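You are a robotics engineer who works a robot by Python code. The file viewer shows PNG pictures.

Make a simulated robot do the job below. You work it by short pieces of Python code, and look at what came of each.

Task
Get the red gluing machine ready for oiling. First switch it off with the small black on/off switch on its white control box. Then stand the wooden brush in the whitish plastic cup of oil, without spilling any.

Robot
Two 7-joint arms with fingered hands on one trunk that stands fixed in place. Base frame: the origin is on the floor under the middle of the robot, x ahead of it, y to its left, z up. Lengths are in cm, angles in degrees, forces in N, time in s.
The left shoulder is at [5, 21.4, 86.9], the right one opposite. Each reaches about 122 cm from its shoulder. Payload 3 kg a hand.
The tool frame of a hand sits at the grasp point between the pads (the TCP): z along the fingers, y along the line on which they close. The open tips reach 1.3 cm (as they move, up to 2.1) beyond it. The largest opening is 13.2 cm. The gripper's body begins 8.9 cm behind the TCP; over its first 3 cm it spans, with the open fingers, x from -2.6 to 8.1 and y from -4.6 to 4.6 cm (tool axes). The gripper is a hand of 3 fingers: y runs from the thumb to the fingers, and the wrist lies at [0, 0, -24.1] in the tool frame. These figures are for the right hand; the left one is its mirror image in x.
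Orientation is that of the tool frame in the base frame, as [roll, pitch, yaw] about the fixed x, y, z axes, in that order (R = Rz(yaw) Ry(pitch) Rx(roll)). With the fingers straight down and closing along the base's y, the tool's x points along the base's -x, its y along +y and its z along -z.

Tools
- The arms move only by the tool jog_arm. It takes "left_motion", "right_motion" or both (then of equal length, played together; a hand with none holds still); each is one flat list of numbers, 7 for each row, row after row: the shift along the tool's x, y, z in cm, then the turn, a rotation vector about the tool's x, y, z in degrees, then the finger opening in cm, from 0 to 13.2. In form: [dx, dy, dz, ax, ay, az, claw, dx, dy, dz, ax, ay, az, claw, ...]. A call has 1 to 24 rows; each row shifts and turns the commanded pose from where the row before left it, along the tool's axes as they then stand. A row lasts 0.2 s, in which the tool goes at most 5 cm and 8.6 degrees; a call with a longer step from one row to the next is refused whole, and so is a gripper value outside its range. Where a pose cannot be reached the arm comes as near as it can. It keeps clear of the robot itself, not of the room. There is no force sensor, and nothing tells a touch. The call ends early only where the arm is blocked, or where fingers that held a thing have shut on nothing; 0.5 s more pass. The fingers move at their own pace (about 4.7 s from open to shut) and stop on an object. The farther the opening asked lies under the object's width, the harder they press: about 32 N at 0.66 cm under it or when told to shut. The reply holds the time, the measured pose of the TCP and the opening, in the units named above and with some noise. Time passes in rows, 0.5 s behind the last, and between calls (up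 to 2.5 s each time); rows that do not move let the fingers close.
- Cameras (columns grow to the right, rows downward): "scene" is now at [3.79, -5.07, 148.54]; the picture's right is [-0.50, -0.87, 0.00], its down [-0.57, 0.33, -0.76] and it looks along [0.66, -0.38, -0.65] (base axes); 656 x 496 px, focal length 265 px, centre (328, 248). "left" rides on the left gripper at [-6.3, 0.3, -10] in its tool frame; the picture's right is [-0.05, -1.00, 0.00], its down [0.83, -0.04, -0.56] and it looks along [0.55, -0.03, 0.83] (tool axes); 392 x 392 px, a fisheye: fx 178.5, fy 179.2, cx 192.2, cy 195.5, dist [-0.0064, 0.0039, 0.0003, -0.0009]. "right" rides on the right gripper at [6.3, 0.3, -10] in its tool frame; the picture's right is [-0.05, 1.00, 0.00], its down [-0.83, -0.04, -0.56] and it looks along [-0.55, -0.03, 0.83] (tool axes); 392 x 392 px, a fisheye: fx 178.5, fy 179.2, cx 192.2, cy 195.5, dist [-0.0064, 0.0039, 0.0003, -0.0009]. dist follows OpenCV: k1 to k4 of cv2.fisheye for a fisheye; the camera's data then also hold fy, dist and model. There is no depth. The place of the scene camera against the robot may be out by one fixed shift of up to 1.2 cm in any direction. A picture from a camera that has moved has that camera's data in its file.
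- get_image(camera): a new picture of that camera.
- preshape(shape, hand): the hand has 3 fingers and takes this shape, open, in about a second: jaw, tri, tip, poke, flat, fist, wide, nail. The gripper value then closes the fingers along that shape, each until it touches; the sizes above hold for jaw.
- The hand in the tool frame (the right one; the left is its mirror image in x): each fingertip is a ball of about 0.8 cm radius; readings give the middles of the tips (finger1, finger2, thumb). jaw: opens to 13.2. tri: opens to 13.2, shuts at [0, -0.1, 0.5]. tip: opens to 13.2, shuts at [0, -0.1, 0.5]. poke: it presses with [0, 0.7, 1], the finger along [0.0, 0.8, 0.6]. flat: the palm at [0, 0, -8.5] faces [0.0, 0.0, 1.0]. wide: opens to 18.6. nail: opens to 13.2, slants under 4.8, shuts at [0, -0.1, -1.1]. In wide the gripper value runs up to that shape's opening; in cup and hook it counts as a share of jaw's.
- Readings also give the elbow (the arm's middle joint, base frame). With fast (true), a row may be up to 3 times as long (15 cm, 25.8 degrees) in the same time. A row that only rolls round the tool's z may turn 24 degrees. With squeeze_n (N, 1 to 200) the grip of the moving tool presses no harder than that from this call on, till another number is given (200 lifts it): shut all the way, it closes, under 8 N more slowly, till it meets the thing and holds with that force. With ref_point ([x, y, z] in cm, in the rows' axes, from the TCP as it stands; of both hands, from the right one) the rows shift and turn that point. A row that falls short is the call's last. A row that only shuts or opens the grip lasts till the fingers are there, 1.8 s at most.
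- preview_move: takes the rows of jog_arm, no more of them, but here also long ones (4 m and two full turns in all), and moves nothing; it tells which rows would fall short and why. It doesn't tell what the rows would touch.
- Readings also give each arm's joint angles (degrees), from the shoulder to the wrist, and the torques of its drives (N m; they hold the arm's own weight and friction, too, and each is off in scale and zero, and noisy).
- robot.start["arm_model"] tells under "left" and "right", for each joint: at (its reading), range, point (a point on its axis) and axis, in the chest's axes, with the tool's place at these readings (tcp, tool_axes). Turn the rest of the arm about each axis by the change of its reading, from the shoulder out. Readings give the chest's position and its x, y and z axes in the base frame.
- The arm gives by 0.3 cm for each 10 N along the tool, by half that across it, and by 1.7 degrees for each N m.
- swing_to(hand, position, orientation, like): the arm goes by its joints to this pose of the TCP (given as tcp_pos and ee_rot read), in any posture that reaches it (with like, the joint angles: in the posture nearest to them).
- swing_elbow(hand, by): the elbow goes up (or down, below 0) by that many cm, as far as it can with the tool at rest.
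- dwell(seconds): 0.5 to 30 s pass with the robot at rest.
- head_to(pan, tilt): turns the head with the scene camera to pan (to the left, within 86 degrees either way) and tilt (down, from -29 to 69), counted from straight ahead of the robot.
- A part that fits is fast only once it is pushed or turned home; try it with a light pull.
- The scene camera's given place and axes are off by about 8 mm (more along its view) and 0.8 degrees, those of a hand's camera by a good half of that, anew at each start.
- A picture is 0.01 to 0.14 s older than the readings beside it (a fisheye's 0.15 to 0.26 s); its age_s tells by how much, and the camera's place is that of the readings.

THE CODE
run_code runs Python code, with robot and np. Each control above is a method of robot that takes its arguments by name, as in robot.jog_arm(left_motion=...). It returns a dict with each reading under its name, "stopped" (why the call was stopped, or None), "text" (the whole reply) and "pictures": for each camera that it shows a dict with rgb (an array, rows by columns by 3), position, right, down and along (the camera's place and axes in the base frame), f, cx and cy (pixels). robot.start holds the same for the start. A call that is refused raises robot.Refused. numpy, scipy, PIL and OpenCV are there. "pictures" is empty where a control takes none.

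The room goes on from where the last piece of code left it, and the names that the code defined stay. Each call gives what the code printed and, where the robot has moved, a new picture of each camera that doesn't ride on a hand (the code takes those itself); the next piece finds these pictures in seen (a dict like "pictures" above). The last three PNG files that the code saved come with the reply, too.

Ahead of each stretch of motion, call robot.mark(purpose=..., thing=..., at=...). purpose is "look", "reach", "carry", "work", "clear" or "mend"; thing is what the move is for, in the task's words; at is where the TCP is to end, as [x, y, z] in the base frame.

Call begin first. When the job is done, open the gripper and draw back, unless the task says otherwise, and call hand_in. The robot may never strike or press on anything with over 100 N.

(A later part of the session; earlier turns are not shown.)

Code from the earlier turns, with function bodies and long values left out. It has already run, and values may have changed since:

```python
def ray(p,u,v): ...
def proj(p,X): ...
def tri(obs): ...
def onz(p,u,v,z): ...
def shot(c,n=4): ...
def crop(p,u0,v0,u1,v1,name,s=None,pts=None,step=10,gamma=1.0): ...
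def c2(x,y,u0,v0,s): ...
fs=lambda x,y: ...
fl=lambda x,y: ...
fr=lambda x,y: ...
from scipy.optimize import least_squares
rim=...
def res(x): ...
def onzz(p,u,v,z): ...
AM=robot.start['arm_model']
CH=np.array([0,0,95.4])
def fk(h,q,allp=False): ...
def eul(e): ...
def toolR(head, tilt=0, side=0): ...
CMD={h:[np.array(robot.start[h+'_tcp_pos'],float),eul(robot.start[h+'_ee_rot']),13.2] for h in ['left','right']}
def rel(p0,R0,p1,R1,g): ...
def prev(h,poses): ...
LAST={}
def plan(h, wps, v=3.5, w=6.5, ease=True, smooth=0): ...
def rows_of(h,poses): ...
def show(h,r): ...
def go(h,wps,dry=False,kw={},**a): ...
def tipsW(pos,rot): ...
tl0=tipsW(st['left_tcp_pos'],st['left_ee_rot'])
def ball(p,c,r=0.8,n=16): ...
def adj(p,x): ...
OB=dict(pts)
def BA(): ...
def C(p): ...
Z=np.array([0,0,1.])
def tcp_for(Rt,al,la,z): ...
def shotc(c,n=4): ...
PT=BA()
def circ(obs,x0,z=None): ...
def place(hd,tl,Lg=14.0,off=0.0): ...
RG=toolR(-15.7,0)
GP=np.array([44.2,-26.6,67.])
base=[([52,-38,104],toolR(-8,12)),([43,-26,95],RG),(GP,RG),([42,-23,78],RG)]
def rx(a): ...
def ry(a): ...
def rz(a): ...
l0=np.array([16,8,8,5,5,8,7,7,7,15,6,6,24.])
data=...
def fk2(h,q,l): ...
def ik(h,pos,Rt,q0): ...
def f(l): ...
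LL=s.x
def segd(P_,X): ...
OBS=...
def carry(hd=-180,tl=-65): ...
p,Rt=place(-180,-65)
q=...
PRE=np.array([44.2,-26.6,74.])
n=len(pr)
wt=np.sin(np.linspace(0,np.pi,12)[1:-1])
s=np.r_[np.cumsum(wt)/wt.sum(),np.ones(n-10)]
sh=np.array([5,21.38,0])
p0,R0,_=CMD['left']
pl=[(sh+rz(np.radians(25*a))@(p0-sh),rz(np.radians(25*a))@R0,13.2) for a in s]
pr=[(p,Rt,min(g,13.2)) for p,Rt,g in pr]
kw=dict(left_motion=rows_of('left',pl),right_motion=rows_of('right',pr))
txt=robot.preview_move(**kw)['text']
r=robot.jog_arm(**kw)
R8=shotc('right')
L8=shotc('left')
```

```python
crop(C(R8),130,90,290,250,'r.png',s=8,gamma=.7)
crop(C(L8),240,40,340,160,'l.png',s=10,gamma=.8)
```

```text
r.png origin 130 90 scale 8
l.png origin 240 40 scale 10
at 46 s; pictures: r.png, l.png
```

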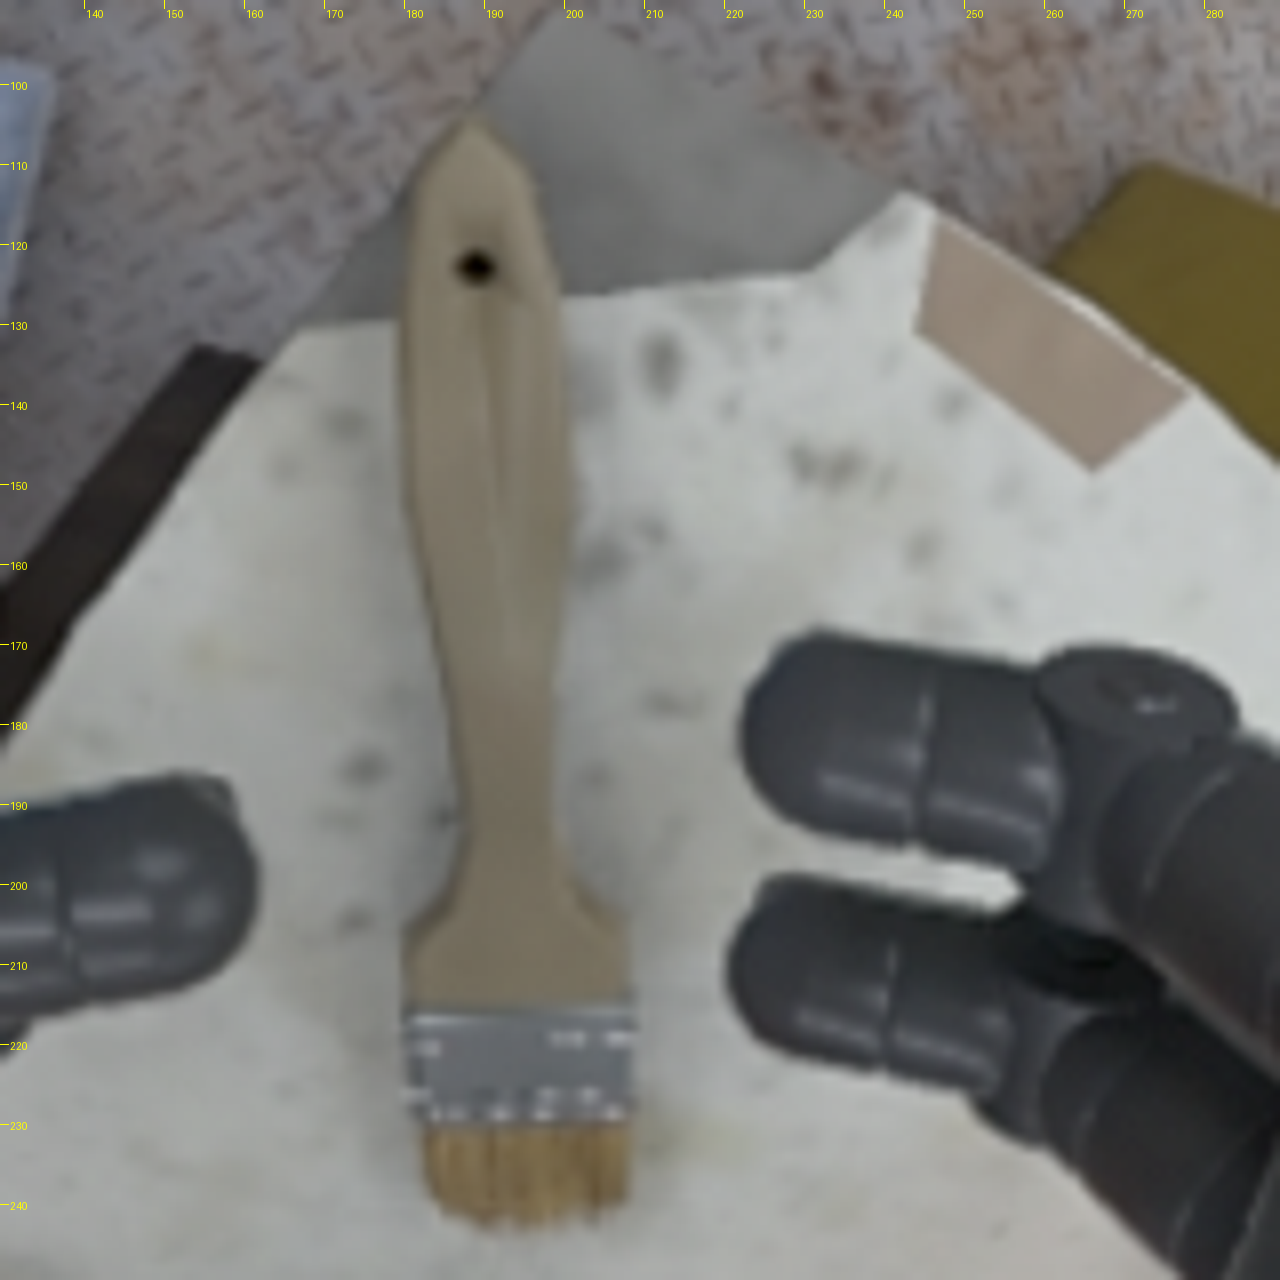

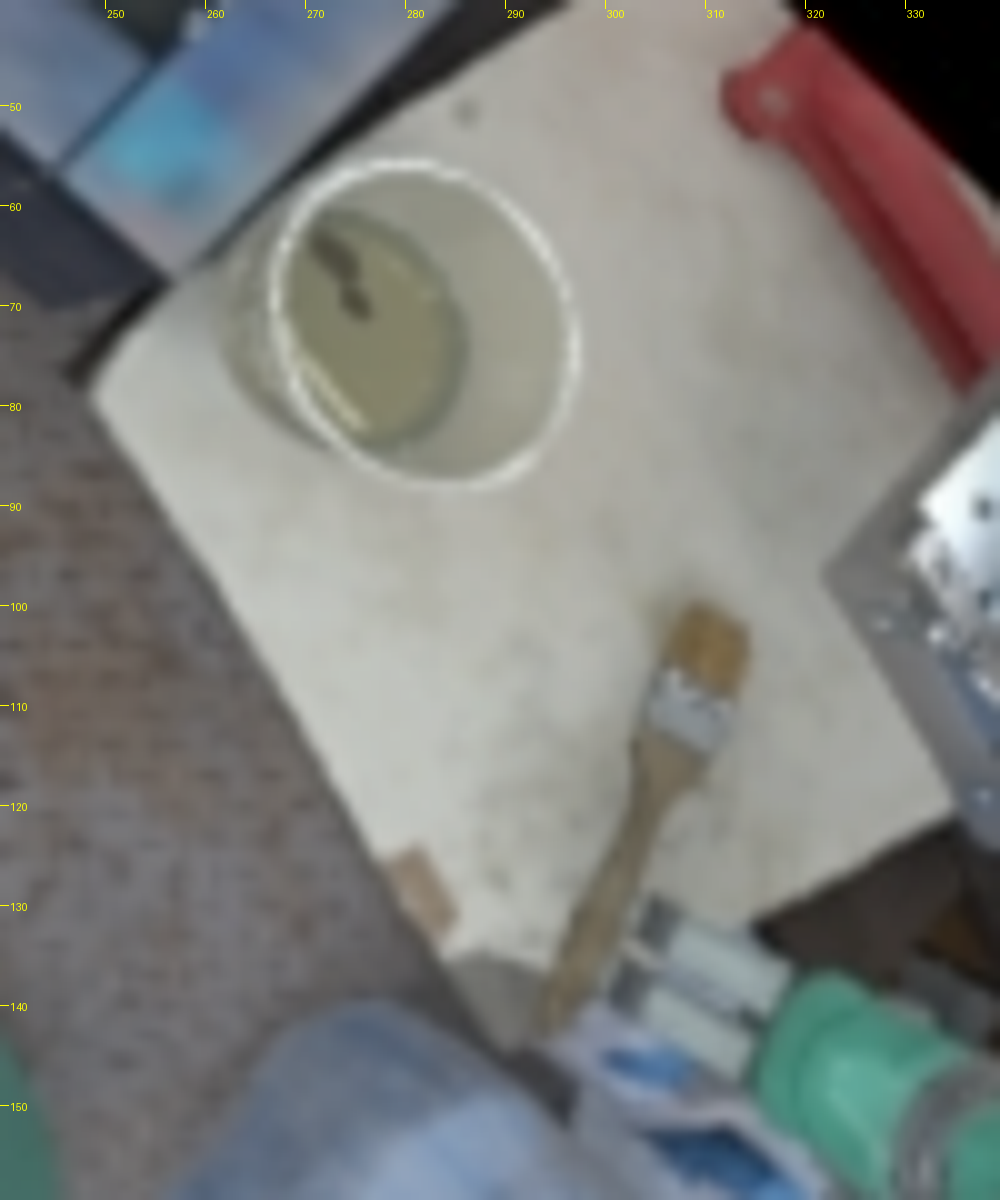

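```python
f8=lambda x,y:(R8,*c2(x,y,130,90,8)); g8=lambda x,y:(L8,*c2(x,y,240,40,10))
OB['ferrule']+=[f8(520,1066),g8(690,712)]; OB['bristle end']+=[f8(528,1226),g8(722,612)]; OB['hole']+=[f8(477,267)]; OB['end']+=[f8(473,125)]
OB['tape1']+=[f8(1094,474),g8(417,844)]; OB['tape2']+=[f8(912,333),g8(460,914)]; OB['cornerL']+=[(R8,341.5,210.5),g8(88,398)]; OB['oilspot']+=[g8(335,255)]
OB['foot1']+=[(R8,139,284)]; OB['foot3']=[(R8,222.8,295),g8(772,98)]
OB['spot']=[f8(662,365),fs(786,668),fl(707,648),fr(305,232)]
PT=BA()
c8=C(R8); zt=np.mean([PT[k][2] for k in ['tape1','tape2','spot']]); print('table',zt)
tp=np.array(r['right_tcp_pos']); Rt=eul(r['right_ee_rot'])
for y,a,b in [(200,412,535),(300,402,562),(400,400,572),(500,408,575),(600,428,566),(700,450,553),(800,468,552),(860,466,560),(930,405,625),(1060,405,635),(1200,432,628)]:
    A_=Rt.T@(onzz(c8,*f8(a,y)[1:],zt+.5)-tp); B_=Rt.T@(onzz(c8,*f8(b,y)[1:],zt+.5)-tp); print(A_.round(2),B_.round(2),'w',(B_-A_)[1].round(2),'mid',((A_+B_)/2)[1].round(2))
for t in r['right_fingertips']: print(proj(c8,tp+Rt@t).round(1))
rim+= [g8(*a) for a in [(400,163),(275,300),(575,350),(450,486),(310,200),(520,220),(540,450),(320,420)]]+[(R8,348.5,256),(R8,343,252.3),(R8,332,255.5),(R8,342,269.5),(R8,326,282)]
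cup=circ([(C(p),u,v) for p,u,v in rim],[60,-10,70,6])
```

```text
s [-1.01  0.81  1.76  0.52  0.02  0.32]
l [ 0.12 -0.28  0.88 -0.28 -0.19  0.55]
r [ 0.21  0.06 -0.5  -0.41 -0.11 -0.7 ]
ferrule [ 53.52 -29.33  66.76] [0.1, 0.2, 0.4, 0.1, 0.2]
bristle end [ 57.63 -30.49  66.56] [0.4, 0.2, 0.5, 0.3, 0.6]
hole [ 41.1  -25.93  66.72] [0.5, 0.8, 0.2, 0.4]
end [ 39.44 -25.43  66.69] [0.1, 0.3, 0.6, 0.2]
tape1 [ 46.34 -18.51  65.81] [0.4, 0.3, 0.1, 0.2, 0.5]
tape2 [ 43.75 -20.73  65.74] [0.3, 0.1, 0.2, 0.1, 0.2]
cornerL [61.12 -4.04 65.7 ] [0.3, 0.1, 0.2, 0.4]
oilspot [ 67.79 -12.46  66.46] [0.1, 0.1, 0.1]
nl [ 81.34 -49.06  90.02] [0.3, 0.3, 0.9, 0.1]
nr [ 77.22 -54.41  90.04] [0.4, 0.1, 1.1, 0.2]
fr [ 84.6  -60.14  90.22] [0.4, 0.8, 0.6, 0.3]
tb [ 81.52 -52.53  90.09] [0.0, 0.3, 0.7, 0.2]
tcap [ 82.14 -53.07  92.3 ] [0.1, 0.4, 0.5, 0.1]
knob [ 85.05 -56.12  91.57] [0.6, 0.3, 0.6, 0.3]
tall [ 84.2  -51.57 100.2 ] [0.6, 0.4, 0.1]
bolt [ 72.54 -45.33  93.68] [0.6, 0.2]
foot1 [ 67.04 -45.85  67.24] [0.3, 0.2, 0.4, 0.3]
foot2 [ 89.41 -63.54  67.17] [0.7, 0.5, 0.9, 0.7]
off [ 78.73 -53.97  90.16] [0.2, 0.4, 0.6, 0.1]
on [ 80.91 -55.58  90.16] [0.1, 0.5, 0.7, 0.2]
hole2 [ 82.15 -76.76  66.49] [0.1, 0.1]
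ttop [ 82.23 -53.18  92.89] [0.2, 0.5, 0.1]
knobtop [ 84.75 -56.17  91.9 ] [0.1, 0.4, 0.2]
foot3 [ 79.26 -30.37  66.31] [0.4, 1.8]
spot [ 43.27 -24.13  65.91] [0.3, 0.2, 0.4, 8.4]
known [[-2.1, 0.7], [-0.6, -0.4], [-1.2, 0.5], [-0.1, -1.1], [0.8, -0.2], [-0.3, 0.7], [0.0, 0.8], [-0.3, -0.2], [-0.8, 0.3], [0.7, -0.6], [0.8, -0.8], [-0.3, 0.0], [-0.1, -0.0]]
table 65.82042505208254
[ 3.91 -0.82  7.54] [3.83 0.69 7.54] w 1.51 mid -0.07
[ 2.62 -1.03  7.54] [2.53 0.98 7.55] w 2.0 mid -0.03
[ 1.29 -1.15  7.55] [1.19 1.06 7.55] w 2.21 mid -0.04
[-0.1  -1.14  7.55] [-0.2   1.07  7.55] w 2.21 mid -0.04
[-1.57 -0.98  7.55] [-1.66  0.91  7.55] w 1.89 mid -0.03
[-3.14 -0.77  7.55] [-3.2   0.69  7.56] w 1.46 mid -0.04
[-4.83 -0.61  7.56] [-4.88  0.63  7.56] w 1.24 mid 0.01
[-5.9  -0.71  7.56] [-5.96  0.72  7.56] w 1.43 mid 0.01
[-7.21 -1.75  7.56] [-7.35  1.72  7.57] w 3.48 mid -0.01
[-9.99 -2.    7.56] [-10.14   1.92   7.57] w 3.91 mid -0.04
[-13.57  -1.81   7.57] [-13.72   1.85   7.58] w 3.66 mid 0.02
[233.2 179.8]
[230.  210.8]
[144.7 199.6]
[ 64.78 -12.44  73.95   5.33] [-0.05  0.03  0.06 -0.   -0.12 -0.13 -0.12 -0.02  0.09  0.03  0.08  0.04
  0.07 -0.03  0.07 -0.1   0.01 -0.15  0.06 -0.05 -0.01  0.03 -0.05  0.12
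 -0.07  0.02  0.02  0.12 -0.09  0.05  0.13 -0.01  0.12 -0.16]
at 46 s; pictures: none, as the robot has not moved
```

```python
GP=CMD['right'][0]+RG[:,0]*0.5+RG[:,1]*0.03; GP[2]=65.6
robot.mark(purpose='reach',thing='wooden brush',at=GP.round(1).tolist())
r=go('right',[(GP,RG,3.8)],v=1.8)
R9=shotc('right',3); crop(C(R9),90,100,310,300,'r.png',s=5,gamma=.7)
L9=shotc('left',3); crop(C(L9),270,90,340,160,'l.png',s=12,gamma=.8)
```

```text
t 47.8 stopped None {'tcp_pos': [43.8, -26.3, 65.77], 'ee_rot': [179.9, 0.0, 164.5], 'finger_gap': 3.84, 'shape': 'nail', 'fingertips': [[1.19, 2.71, -1.09], [-1.16, 2.68, -1.13], [0.01, -2.9, -1.18]], 'joint angles': [7.5, 14.0, -0.1, 34.6, -33.3, -0.2, -48.4], 'joint torques': [-1.97, -12.13, 0.44, 0.71, 0.18, 0.28, 0.05], 'elbow': [43.75, -26.2, 119.18]}
err [0.07 0.14 0.17] [ 0.1 -0.   0.2]
r.png origin 90 100 scale 5
l.png origin 270 90 scale 12
at 48 s; pictures: scene, r.png, l.png
```

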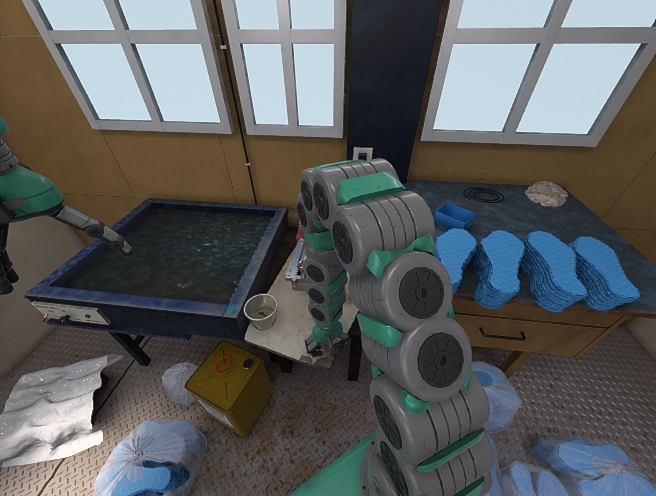

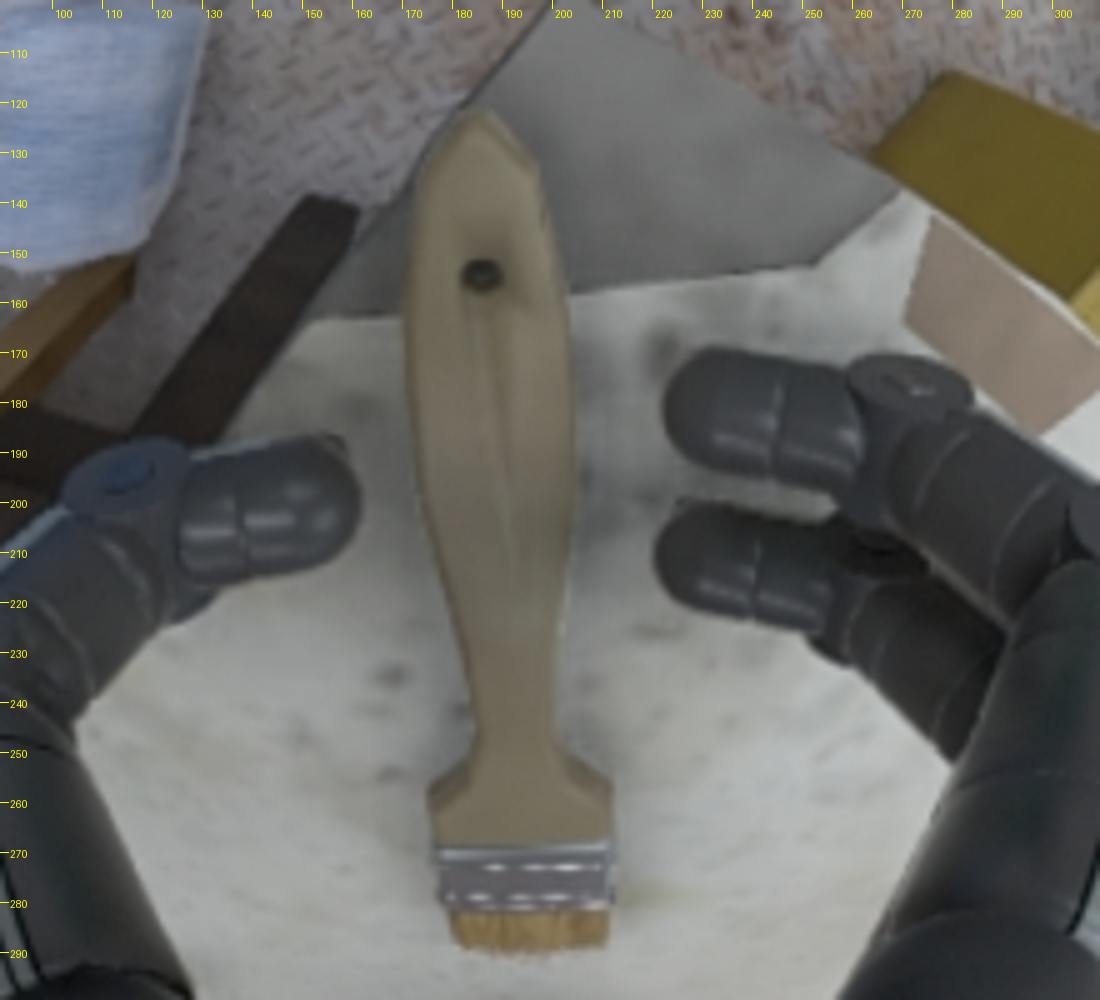

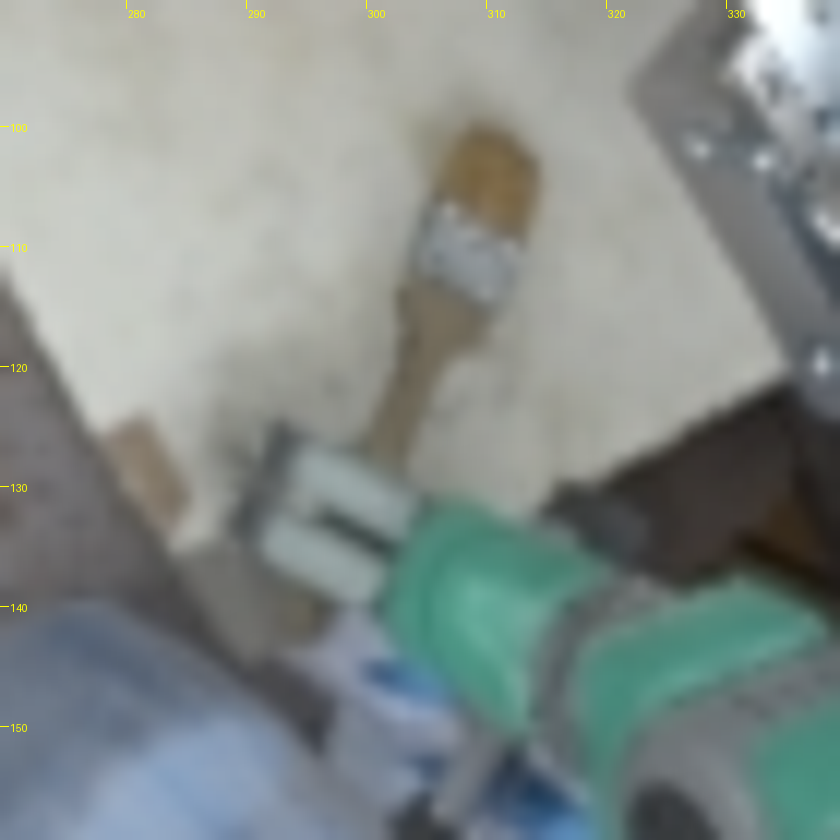

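```python
c9=C(R9); f9=lambda x,y:(c9,*c2(x,y,90,100,5)); F8=lambda x,y:(c8,*c2(x,y,130,90,8))
for n,a,b in [('hole',(477,267),(482,274)),('tape1',(1094,474),(1039,439)),('tape2',(912,333),(903,320)),('spot',(662,365),(666,355)),('spot2',(366,767),(392,675)),('spot3',(355,920),(388,774)),('grey',(815,270),(815,265)),('ferr',(520,1066),(526,876))]:
    print(n,tri([F8(*a),f9(*b)]))
print(R8['position'],R9['position'],R9['position']-R8['position'])
for q in [[7.2,9.7,4.9,34.6,-35.6,4.9,-51.9],r['right_joint angles']]: print(fk2('right',q,LL)[0].round(2))
```

```text
hole (array([ 41.31, -25.97,  65.82]), [0.06, 0.06])
tape1 (array([ 46.76, -18.2 ,  64.93]), [0.03, 0.03])
tape2 (array([ 43.95, -20.55,  64.99]), [0.05, 0.05])
spot (array([ 43.48, -24.06,  65.05]), [0.06, 0.06])
spot2 (array([ 48.52, -30.29,  64.65]), [0.06, 0.06])
spot3 (array([ 51.29, -31.56,  64.69]), [0.05, 0.05])
grey (array([ 42.73, -21.73,  65.08]), [0.01, 0.01])
ferr (array([ 54.5 , -29.57,  65.69]), [0.08, 0.08])
[ 38.18 -24.77  83.77] [ 37.9  -24.55  75.61] [-0.28  0.22 -8.16]
[ 44.09 -26.69  74.  ]
[ 43.87 -26.39  65.71]
at 48 s; pictures: none, as the robot has not moved
```

```python
kn=[(PT['hole'],(482,274)),(PT['tape1'],(1039,439)),(PT['tape2'],(903,320)),(PT['ferrule'],(526,876))]+[(onzz(*F8(*a),zt),b) for a,b in [((662,365),(666,355)),((366,767),(392,675)),((355,920),(388,774)),((815,270),(815,265))]]
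def f(x):
    q=adj(c9,np.r_[0,0,0,x[3:]]); q['position']=c9['position']+x[:3]
    return np.r_[np.concatenate([proj(q,X)-f9(*b)[1:] for X,b in kn]),x[3:]/.4]
s=least_squares(f,np.zeros(6)); print(s.x.round(2),s.fun.round(1))
tp=np.array(r['right_tcp_pos']); Rt=eul(r['right_ee_rot'])
q=adj(c9,np.r_[0,0,0,s.x[3:]]); q['position']=c9['position']+s.x[:3]
crop(c9,120,160,260,240,'r.png',s=9,gamma=.6,pts=sum([ball(c9,tp+Rt@t) for t in r['right_fingertips']],[]))
```

```text
[-0.07 -0.09  0.48 -0.06 -0.04  0.03] [ 0.1 -0.5 -0.1 -0.2 -0.4  0.5 -0.2  0.  -0.3  0.   0.1  0.3  0.3  0.1
  0.4 -0.  -0.2 -0.1  0.1]
r.png origin 120 160 scale 9
at 48 s; pictures: r.png
```

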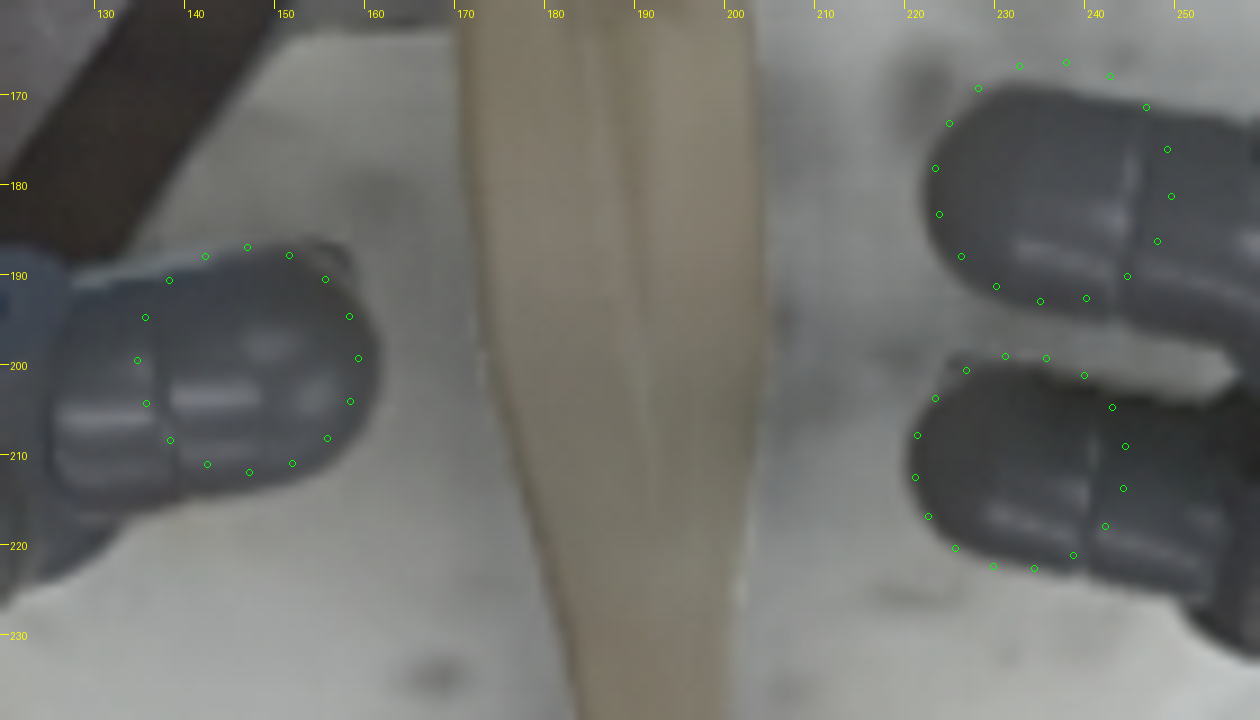

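```python
GP=GP.copy(); GP[2]=66.1
robot.mark(purpose='reach',thing='wooden brush',at=GP.round(1).tolist())
poses=[(GP,RG,3.8),(GP,RG,0.),(GP,RG,0.),(GP,RG,0.)]
r=robot.jog_arm(right_motion=rows_of('right',poses),squeeze_n=9); CMD['right']=list(poses[-1]); show('right',r)
R10=shotc('right',3); crop(C(R10),90,100,310,300,'r.png',s=5,gamma=.7); print(R10['position']-R9['position'])
```

```text
t 49.7 stopped None {'tcp_pos': [43.72, -26.6, 65.98], 'ee_rot': [179.9, 0.0, 164.6], 'finger_gap': 1.75, 'shape': 'nail', 'fingertips': [[1.12, 1.49, -1.01], [-1.17, 1.46, -1.12], [-0.02, -1.98, -1.27]], 'joint angles': [7.6, 13.8, -0.1, 34.7, -33.5, -0.1, -48.5], 'joint torques': [-0.88, -21.82, 0.3, -0.7, 0.07, 0.11, -0.01], 'elbow': [43.79, -26.61, 119.18]}
r.png origin 90 100 scale 5
[-0.05 -0.05  0.26]
at 50 s; pictures: scene, r.png
```

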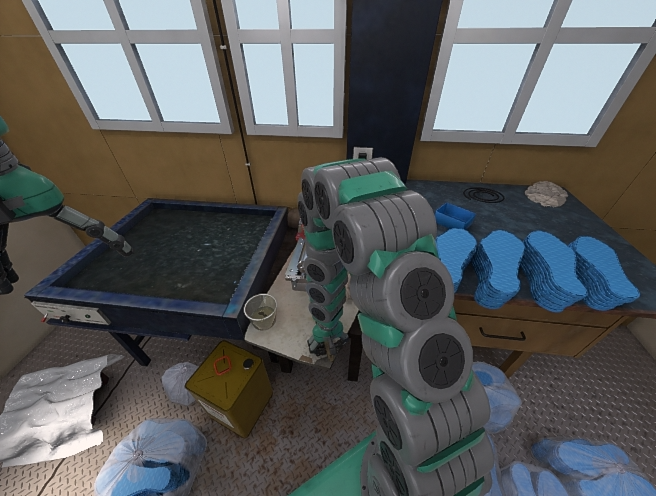

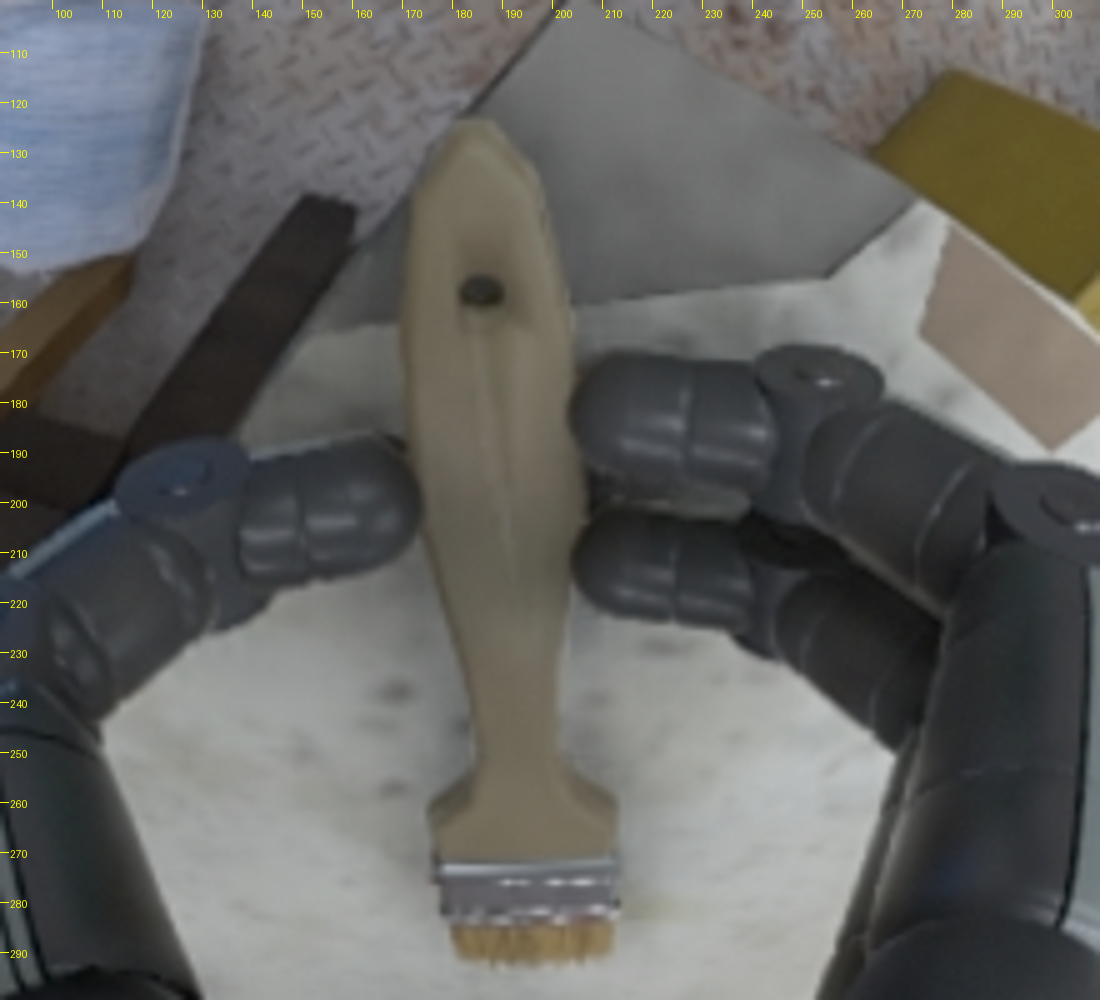

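```python
R10=shotc('right',3); c10=C(R10); crop(c10,90,100,310,300,'r.png',s=5,gamma=.7); print(R10['position'],R10['age_s'])
crop(c10,140,160,240,240,'r2.png',s=12,gamma=.55)
kn2=[(kn[1][0],(1052,451)),(kn[2][0],(919,331)),(kn[5][0],(394,691)),(kn[6][0],(391,789)),(kn[7][0],(828,275))]
def f(x):
    q=dict(c10); q['position']=c10['position']+x[:3]
    return np.concatenate([proj(q,X)-f9(*b)[1:] for X,b in kn2])
s=least_squares(f,np.zeros(3)); print(s.x.round(2),s.fun.round(1))
```

```text
r.png origin 90 100 scale 5
[ 37.85 -24.6   75.87] 0.217
r2.png origin 140 160 scale 12
[-0.03 -0.14 -0.16] [ 0.1 -0.3 -0.7  0.3 -0.   0.1 -0.1  0.   0.6 -0.2]
at 50 s; pictures: r.png, r2.png
```

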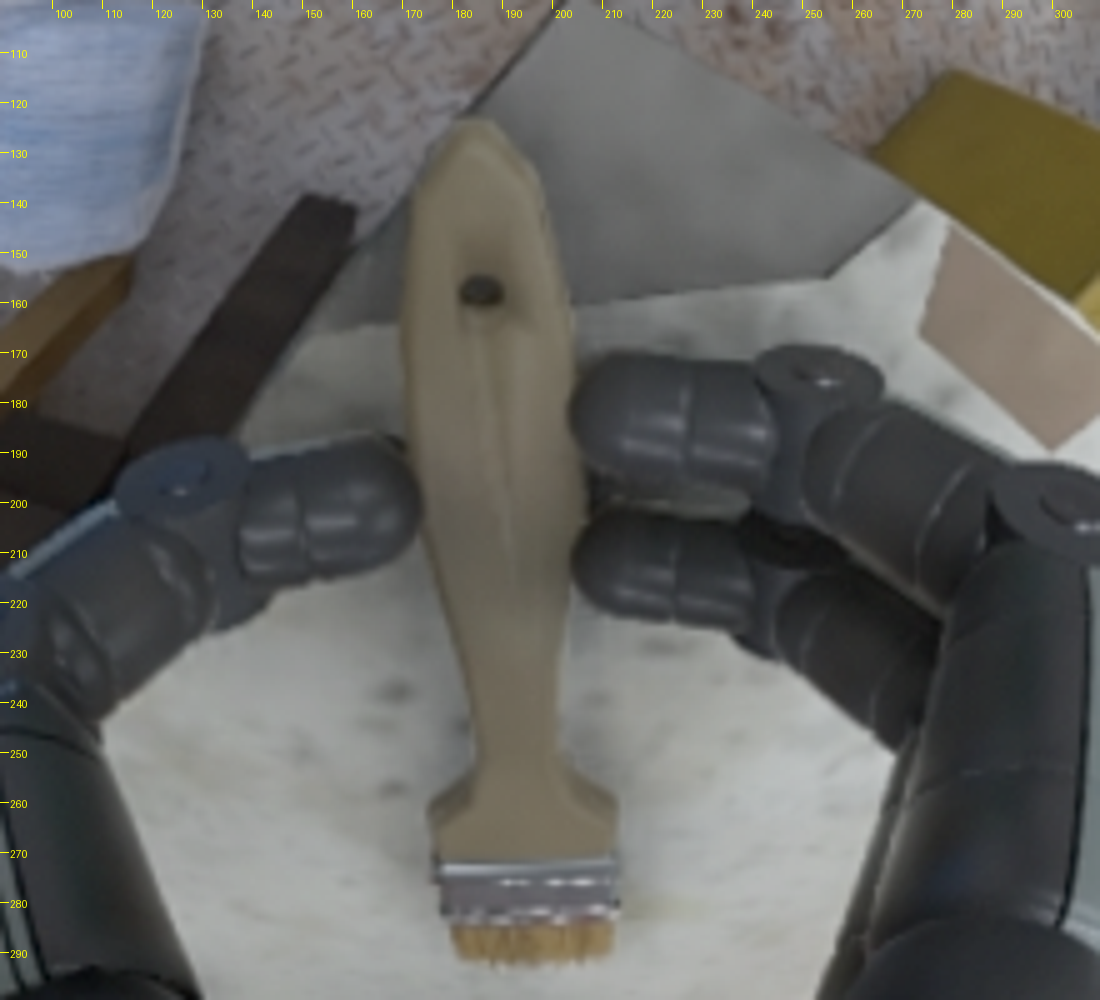

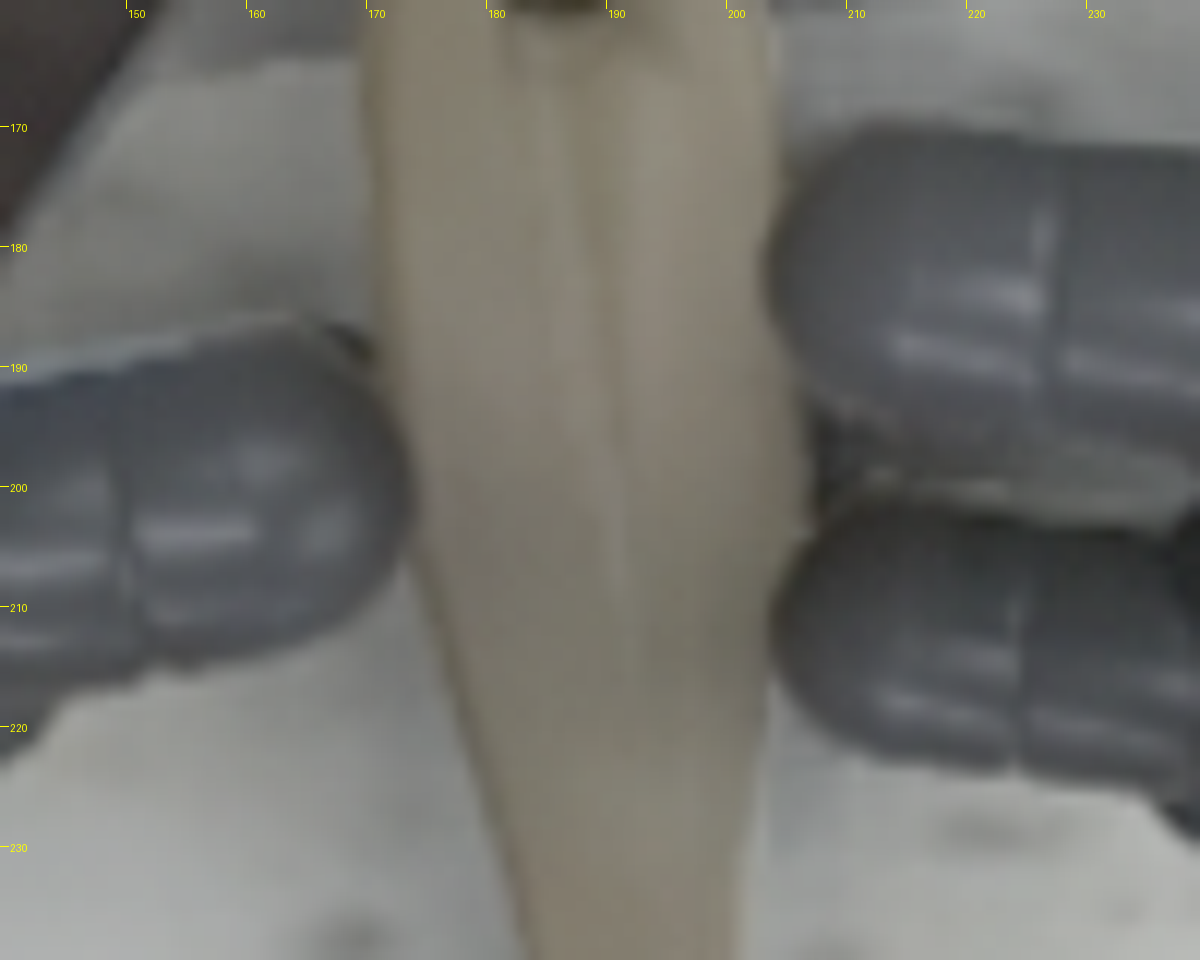

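```python
robot.mark(purpose='carry',thing='wooden brush',at=(GP+Z*4).round(1).tolist())
r=go('right',[(GP+Z*4,RG,0.)],v=.8)
R11=shotc('right',3); crop(C(R11),90,100,310,300,'r.png',s=5,gamma=.7)
L11=shotc('left',3); crop(C(L11),270,90,340,160,'l.png',s=12,gamma=.8,pts=[PT[k]+Z*4 for k in ['ferrule','bristle end']])
```

```text
t 51.4 stopped None {'tcp_pos': [43.46, -26.41, 70.0], 'ee_rot': [180.0, 0.0, 164.6], 'finger_gap': 1.7, 'shape': 'nail', 'fingertips': [[1.12, 1.49, -1.01], [-1.17, 1.46, -1.12], [0.03, -1.96, -1.2]], 'joint angles': [7.3, 11.6, 2.2, 34.9, -34.7, 2.1, -49.8], 'joint torques': [-1.74, -20.02, 0.27, -0.97, 0.03, -0.19, -0.04], 'elbow': [41.42, -27.46, 123.5]}
err [-0.27  0.03 -0.1 ] [ 0.  -0.   0.3]
r.png origin 90 100 scale 5
l.png origin 270 90 scale 12
at 51 s; pictures: scene, r.png, l.png
```

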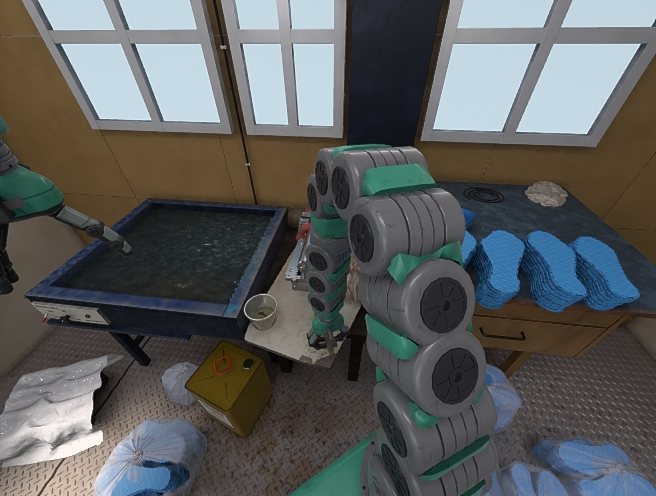

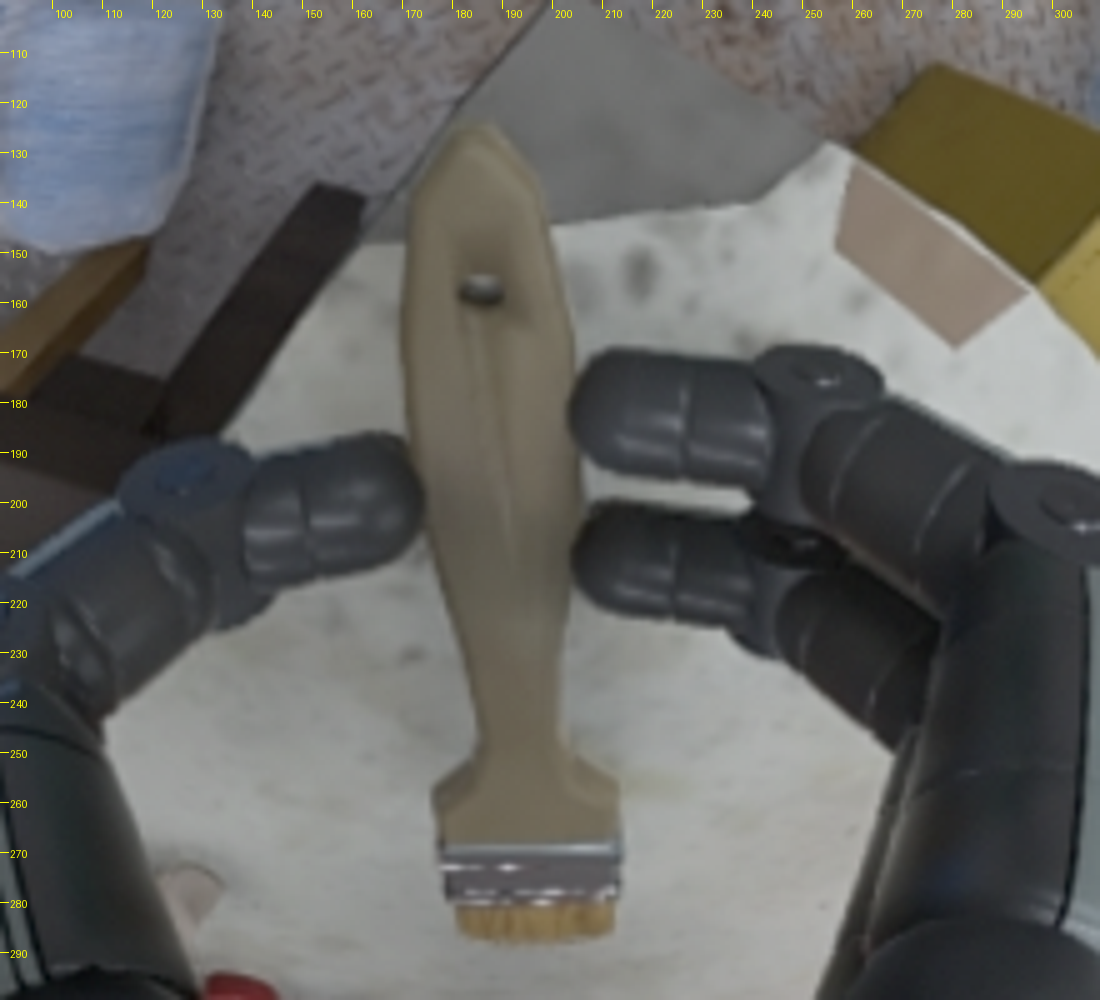

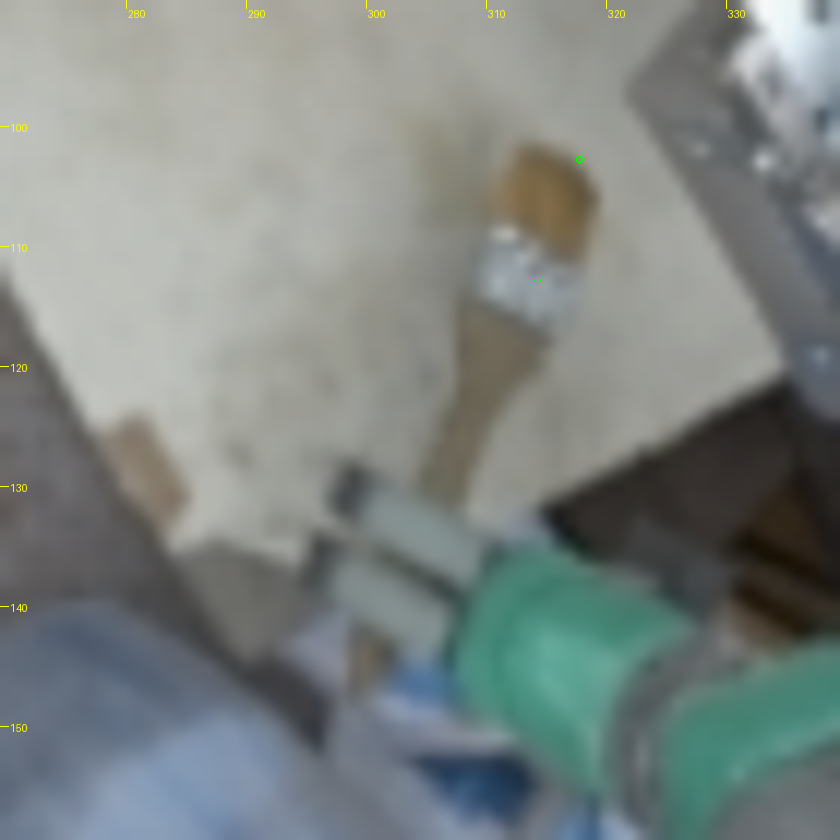

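```python
TIP=np.array([-14.5,0,0.4]); CUPC=np.array([64.8,-12.4,0])
RP=toolR(-181,-64)
FIN=CUPC+[1.0,0,66.15]-RP@TIP; HOV=FIN+[-0.6,0,10.3]
W=[([45,-24,75],toolR(-45,-3),0.),([48.5,-19,80],toolR(-95,-11),0.),([55,-14,85],toolR(-145,-25),0.),([63,-12.5,88.5],toolR(-174,-44),0.),(HOV,RP,0.)]
poses=plan('right',W,v=3,w=7.8,smooth=2); print(len(poses),FIN,HOV)
q=r['right_joint angles']
for p,Rt,g in poses[::2]+poses[-1:]:
    q,e=ik('right',p,Rt,q); P_=fk2('right',q,LL)[2]
    edge=min(segd(P_,OBS['plateL']*a+OBS['plateR']*(1-a)) for a in np.linspace(0,1,8))
    print(p.round(1),'tip',(p+Rt@TIP).round(1),q,e,'edge',edge,'roller',segd(P_,OBS['roller']))
go('right',W,dry=True,v=3,w=7.8,smooth=2)
```

```text
27 [ 71.79595066 -12.50465971  79.35786213] [ 71.19595066 -12.50465971  89.65786213]
[ 43.8 -26.2  70.5] tip [ 57.6 -30.8  70.1] [  6.9  11.5   2.8  34.7 -33.3   2.7 -48.7] 0.0 edge 10.7 roller 13.1
[ 44.4 -25.2  72.6] tip [ 56.8 -32.6  71.8] [  5.5  10.6   4.2  34.1 -26.9   4.7 -42.9] 0.0 edge 10.5 roller 12.1
[ 45.1 -23.9  74.8] tip [ 55.3 -34.2  73.6] [  4.4   9.9   5.   33.4 -19.4   6.6 -35.2] 0.0 edge 10.6 roller 11.2
[ 46.1 -22.5  76.5] tip [ 53.2 -35.   74.8] [  3.9   9.4   5.4  32.8 -12.2   7.8 -27.1] 0.0 edge 10.6 roller 10.4
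[ 47.1 -21.   78. ] tip [ 50.8 -34.8  75.6] [  3.6   9.    5.5  32.3  -5.2   8.5 -18.5] 0.0 edge 10.5 roller 9.7
[ 48.3 -19.5  79.5] tip [ 48.3 -33.7  76.5] [ 3.6  8.5  5.4 32.2  1.7  8.7 -9.6] 0.0 edge 10.8 roller 9.5
[ 49.8 -18.   81. ] tip [ 46.3 -31.6  77.1] [ 3.5  7.9  5.5 32.4  8.5  8.  -1.3] 0.0 edge 10.9 roller 9.3
[ 51.7 -16.6  82.4] tip [ 45.1 -28.6  77.6] [ 3.   7.2  5.9 32.9 15.6  6.3  6.4] 0.0 edge 10.6 roller 9.2
[ 53.6 -15.1  83.9] tip [ 44.5 -24.8  78.1] [ 1.5  6.5  6.4 33.6 23.1  4.1 14.1] 0.0 edge 10.3 roller 9.6
[ 56.1 -14.   85.4] tip [ 45.5 -20.9  78.3] [-1.1  5.9  8.3 34.4 29.7  0.5 20.5] 0.0 edge 9.3 roller 10.0
[ 59.3 -13.2  86.9] tip [ 48.4 -17.2  78.2] [-4.8  5.7 12.  35.3 31.6 -4.9 27.8] 0.0 edge 8.6 roller 10.7
[ 63.3 -12.7  88.2] tip [ 53.5 -14.4  77.7] [ -8.8   6.3  16.   35.9  25.7 -11.4  38.4] 0.0 edge 9.1 roller 11.6
[ 68.3 -12.5  89.3] tip [ 60.8 -12.8  76.9] [-12.5   8.2  18.   36.   16.1 -17.9  49.5] 0.0 edge 10.8 roller 12.8
[ 71.2 -12.5  89.7] tip [ 65.2 -12.4  76.4] [-14.2   9.7  18.3  35.7  10.8 -21.1  54.8] 0.0 edge 11.6 roller 13.3
[ 71.2 -12.5  89.7] tip [ 65.2 -12.4  76.4] [-14.2   9.7  18.   35.7  10.9 -21.   55.2] 0.0 edge 11.6 roller 13.4
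27 rows
every row is in reach
right fingertips at the last pose, as now bent (base frame): [[70.6, -14.0, 91.1], [69.6, -14.0, 89.0], [70.1, -10.5, 90.1]]
at 51 s; pictures: scene
```

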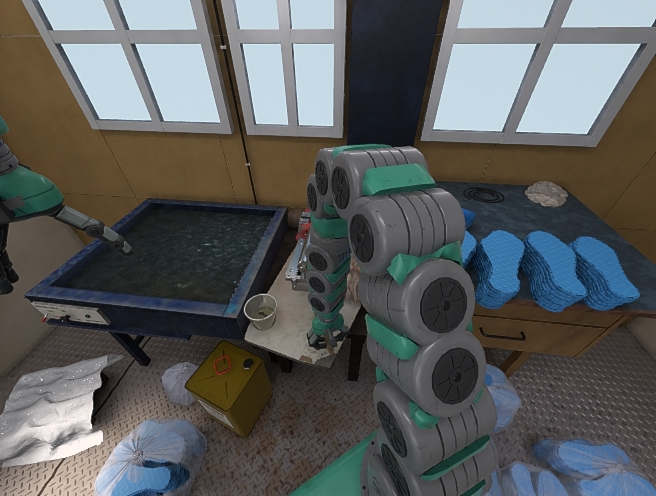

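```python
W=[([43.3,-23,75],toolR(-45,-4),0.),([46.5,-17,80],toolR(-95,-13),0.),([54,-11.5,85.5],toolR(-143,-28),0.),([63.5,-10.8,89],toolR(-170,-46),0.),(HOV,RP,0.)]
poses=plan('right',W,v=4,w=8.4,smooth=2); print(len(poses))
rows=np.array(rows_of('right',poses)).reshape(-1,7); print(np.linalg.norm(rows[:,:3],axis=1).max(),np.linalg.norm(rows[:,3:6],axis=1).max())
assert len(poses)<=24
txt=robot.preview_move(right_motion=rows_of('right',poses))['text']; print(txt); assert txt.startswith('every row')
robot.mark(purpose='carry',thing='wooden brush',at=HOV.round(1).tolist())
r=go('right',W,v=4,w=8.4,smooth=2,kw=dict(squeeze_n=13))
R12=shotc('right',3); crop(C(R12),0,0,392,392,'r.png',s=3,gamma=.7,step=20)
ring=[CUPC+[5.3*np.cos(a),5.3*np.sin(a),74] for a in np.linspace(0,6.28,12,endpoint=False)]
L12=shotc('left',3); crop(C(L12),240,10,360,130,'l.png',s=8,gamma=.8,pts=ring+[HOV+RP@TIP,HOV])
S12=shotc('scene',3); crop(C(S12),200,220,320,340,'s.png',s=8,gamma=.8,pts=ring+[HOV+RP@TIP,HOV])
```

```text
24
2.923160417525139 8.359221525843692
every row is in reach
right fingertips at the last pose, as now bent (base frame): [[70.7, -14.0, 91.1], [69.6, -14.0, 89.0], [70.1, -10.5, 90.1]]
t 56.5 stopped None {'tcp_pos': [71.14, -12.46, 89.63], 'ee_rot': [-179.9, -63.8, -1.0], 'finger_gap': 1.62, 'shape': 'nail', 'fingertips': [[1.12, 1.49, -1.01], [-1.17, 1.46, -1.12], [-0.06, -1.92, -1.16]], 'joint angles': [-13.4, 9.8, 29.1, 36.1, 5.0, -22.2, 36.1], 'joint torques': [-1.12, -22.22, -2.23, -1.63, -1.16, -0.18, 0.03], 'elbow': [38.48, -29.14, 119.17]}
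err [-0.06  0.04 -0.03] [0.  0.2 0.1]
r.png origin 0 0 scale 3
l.png origin 240 10 scale 8
s.png origin 200 220 scale 8
at 57 s; pictures: scene, r.png, l.png, s.png
```

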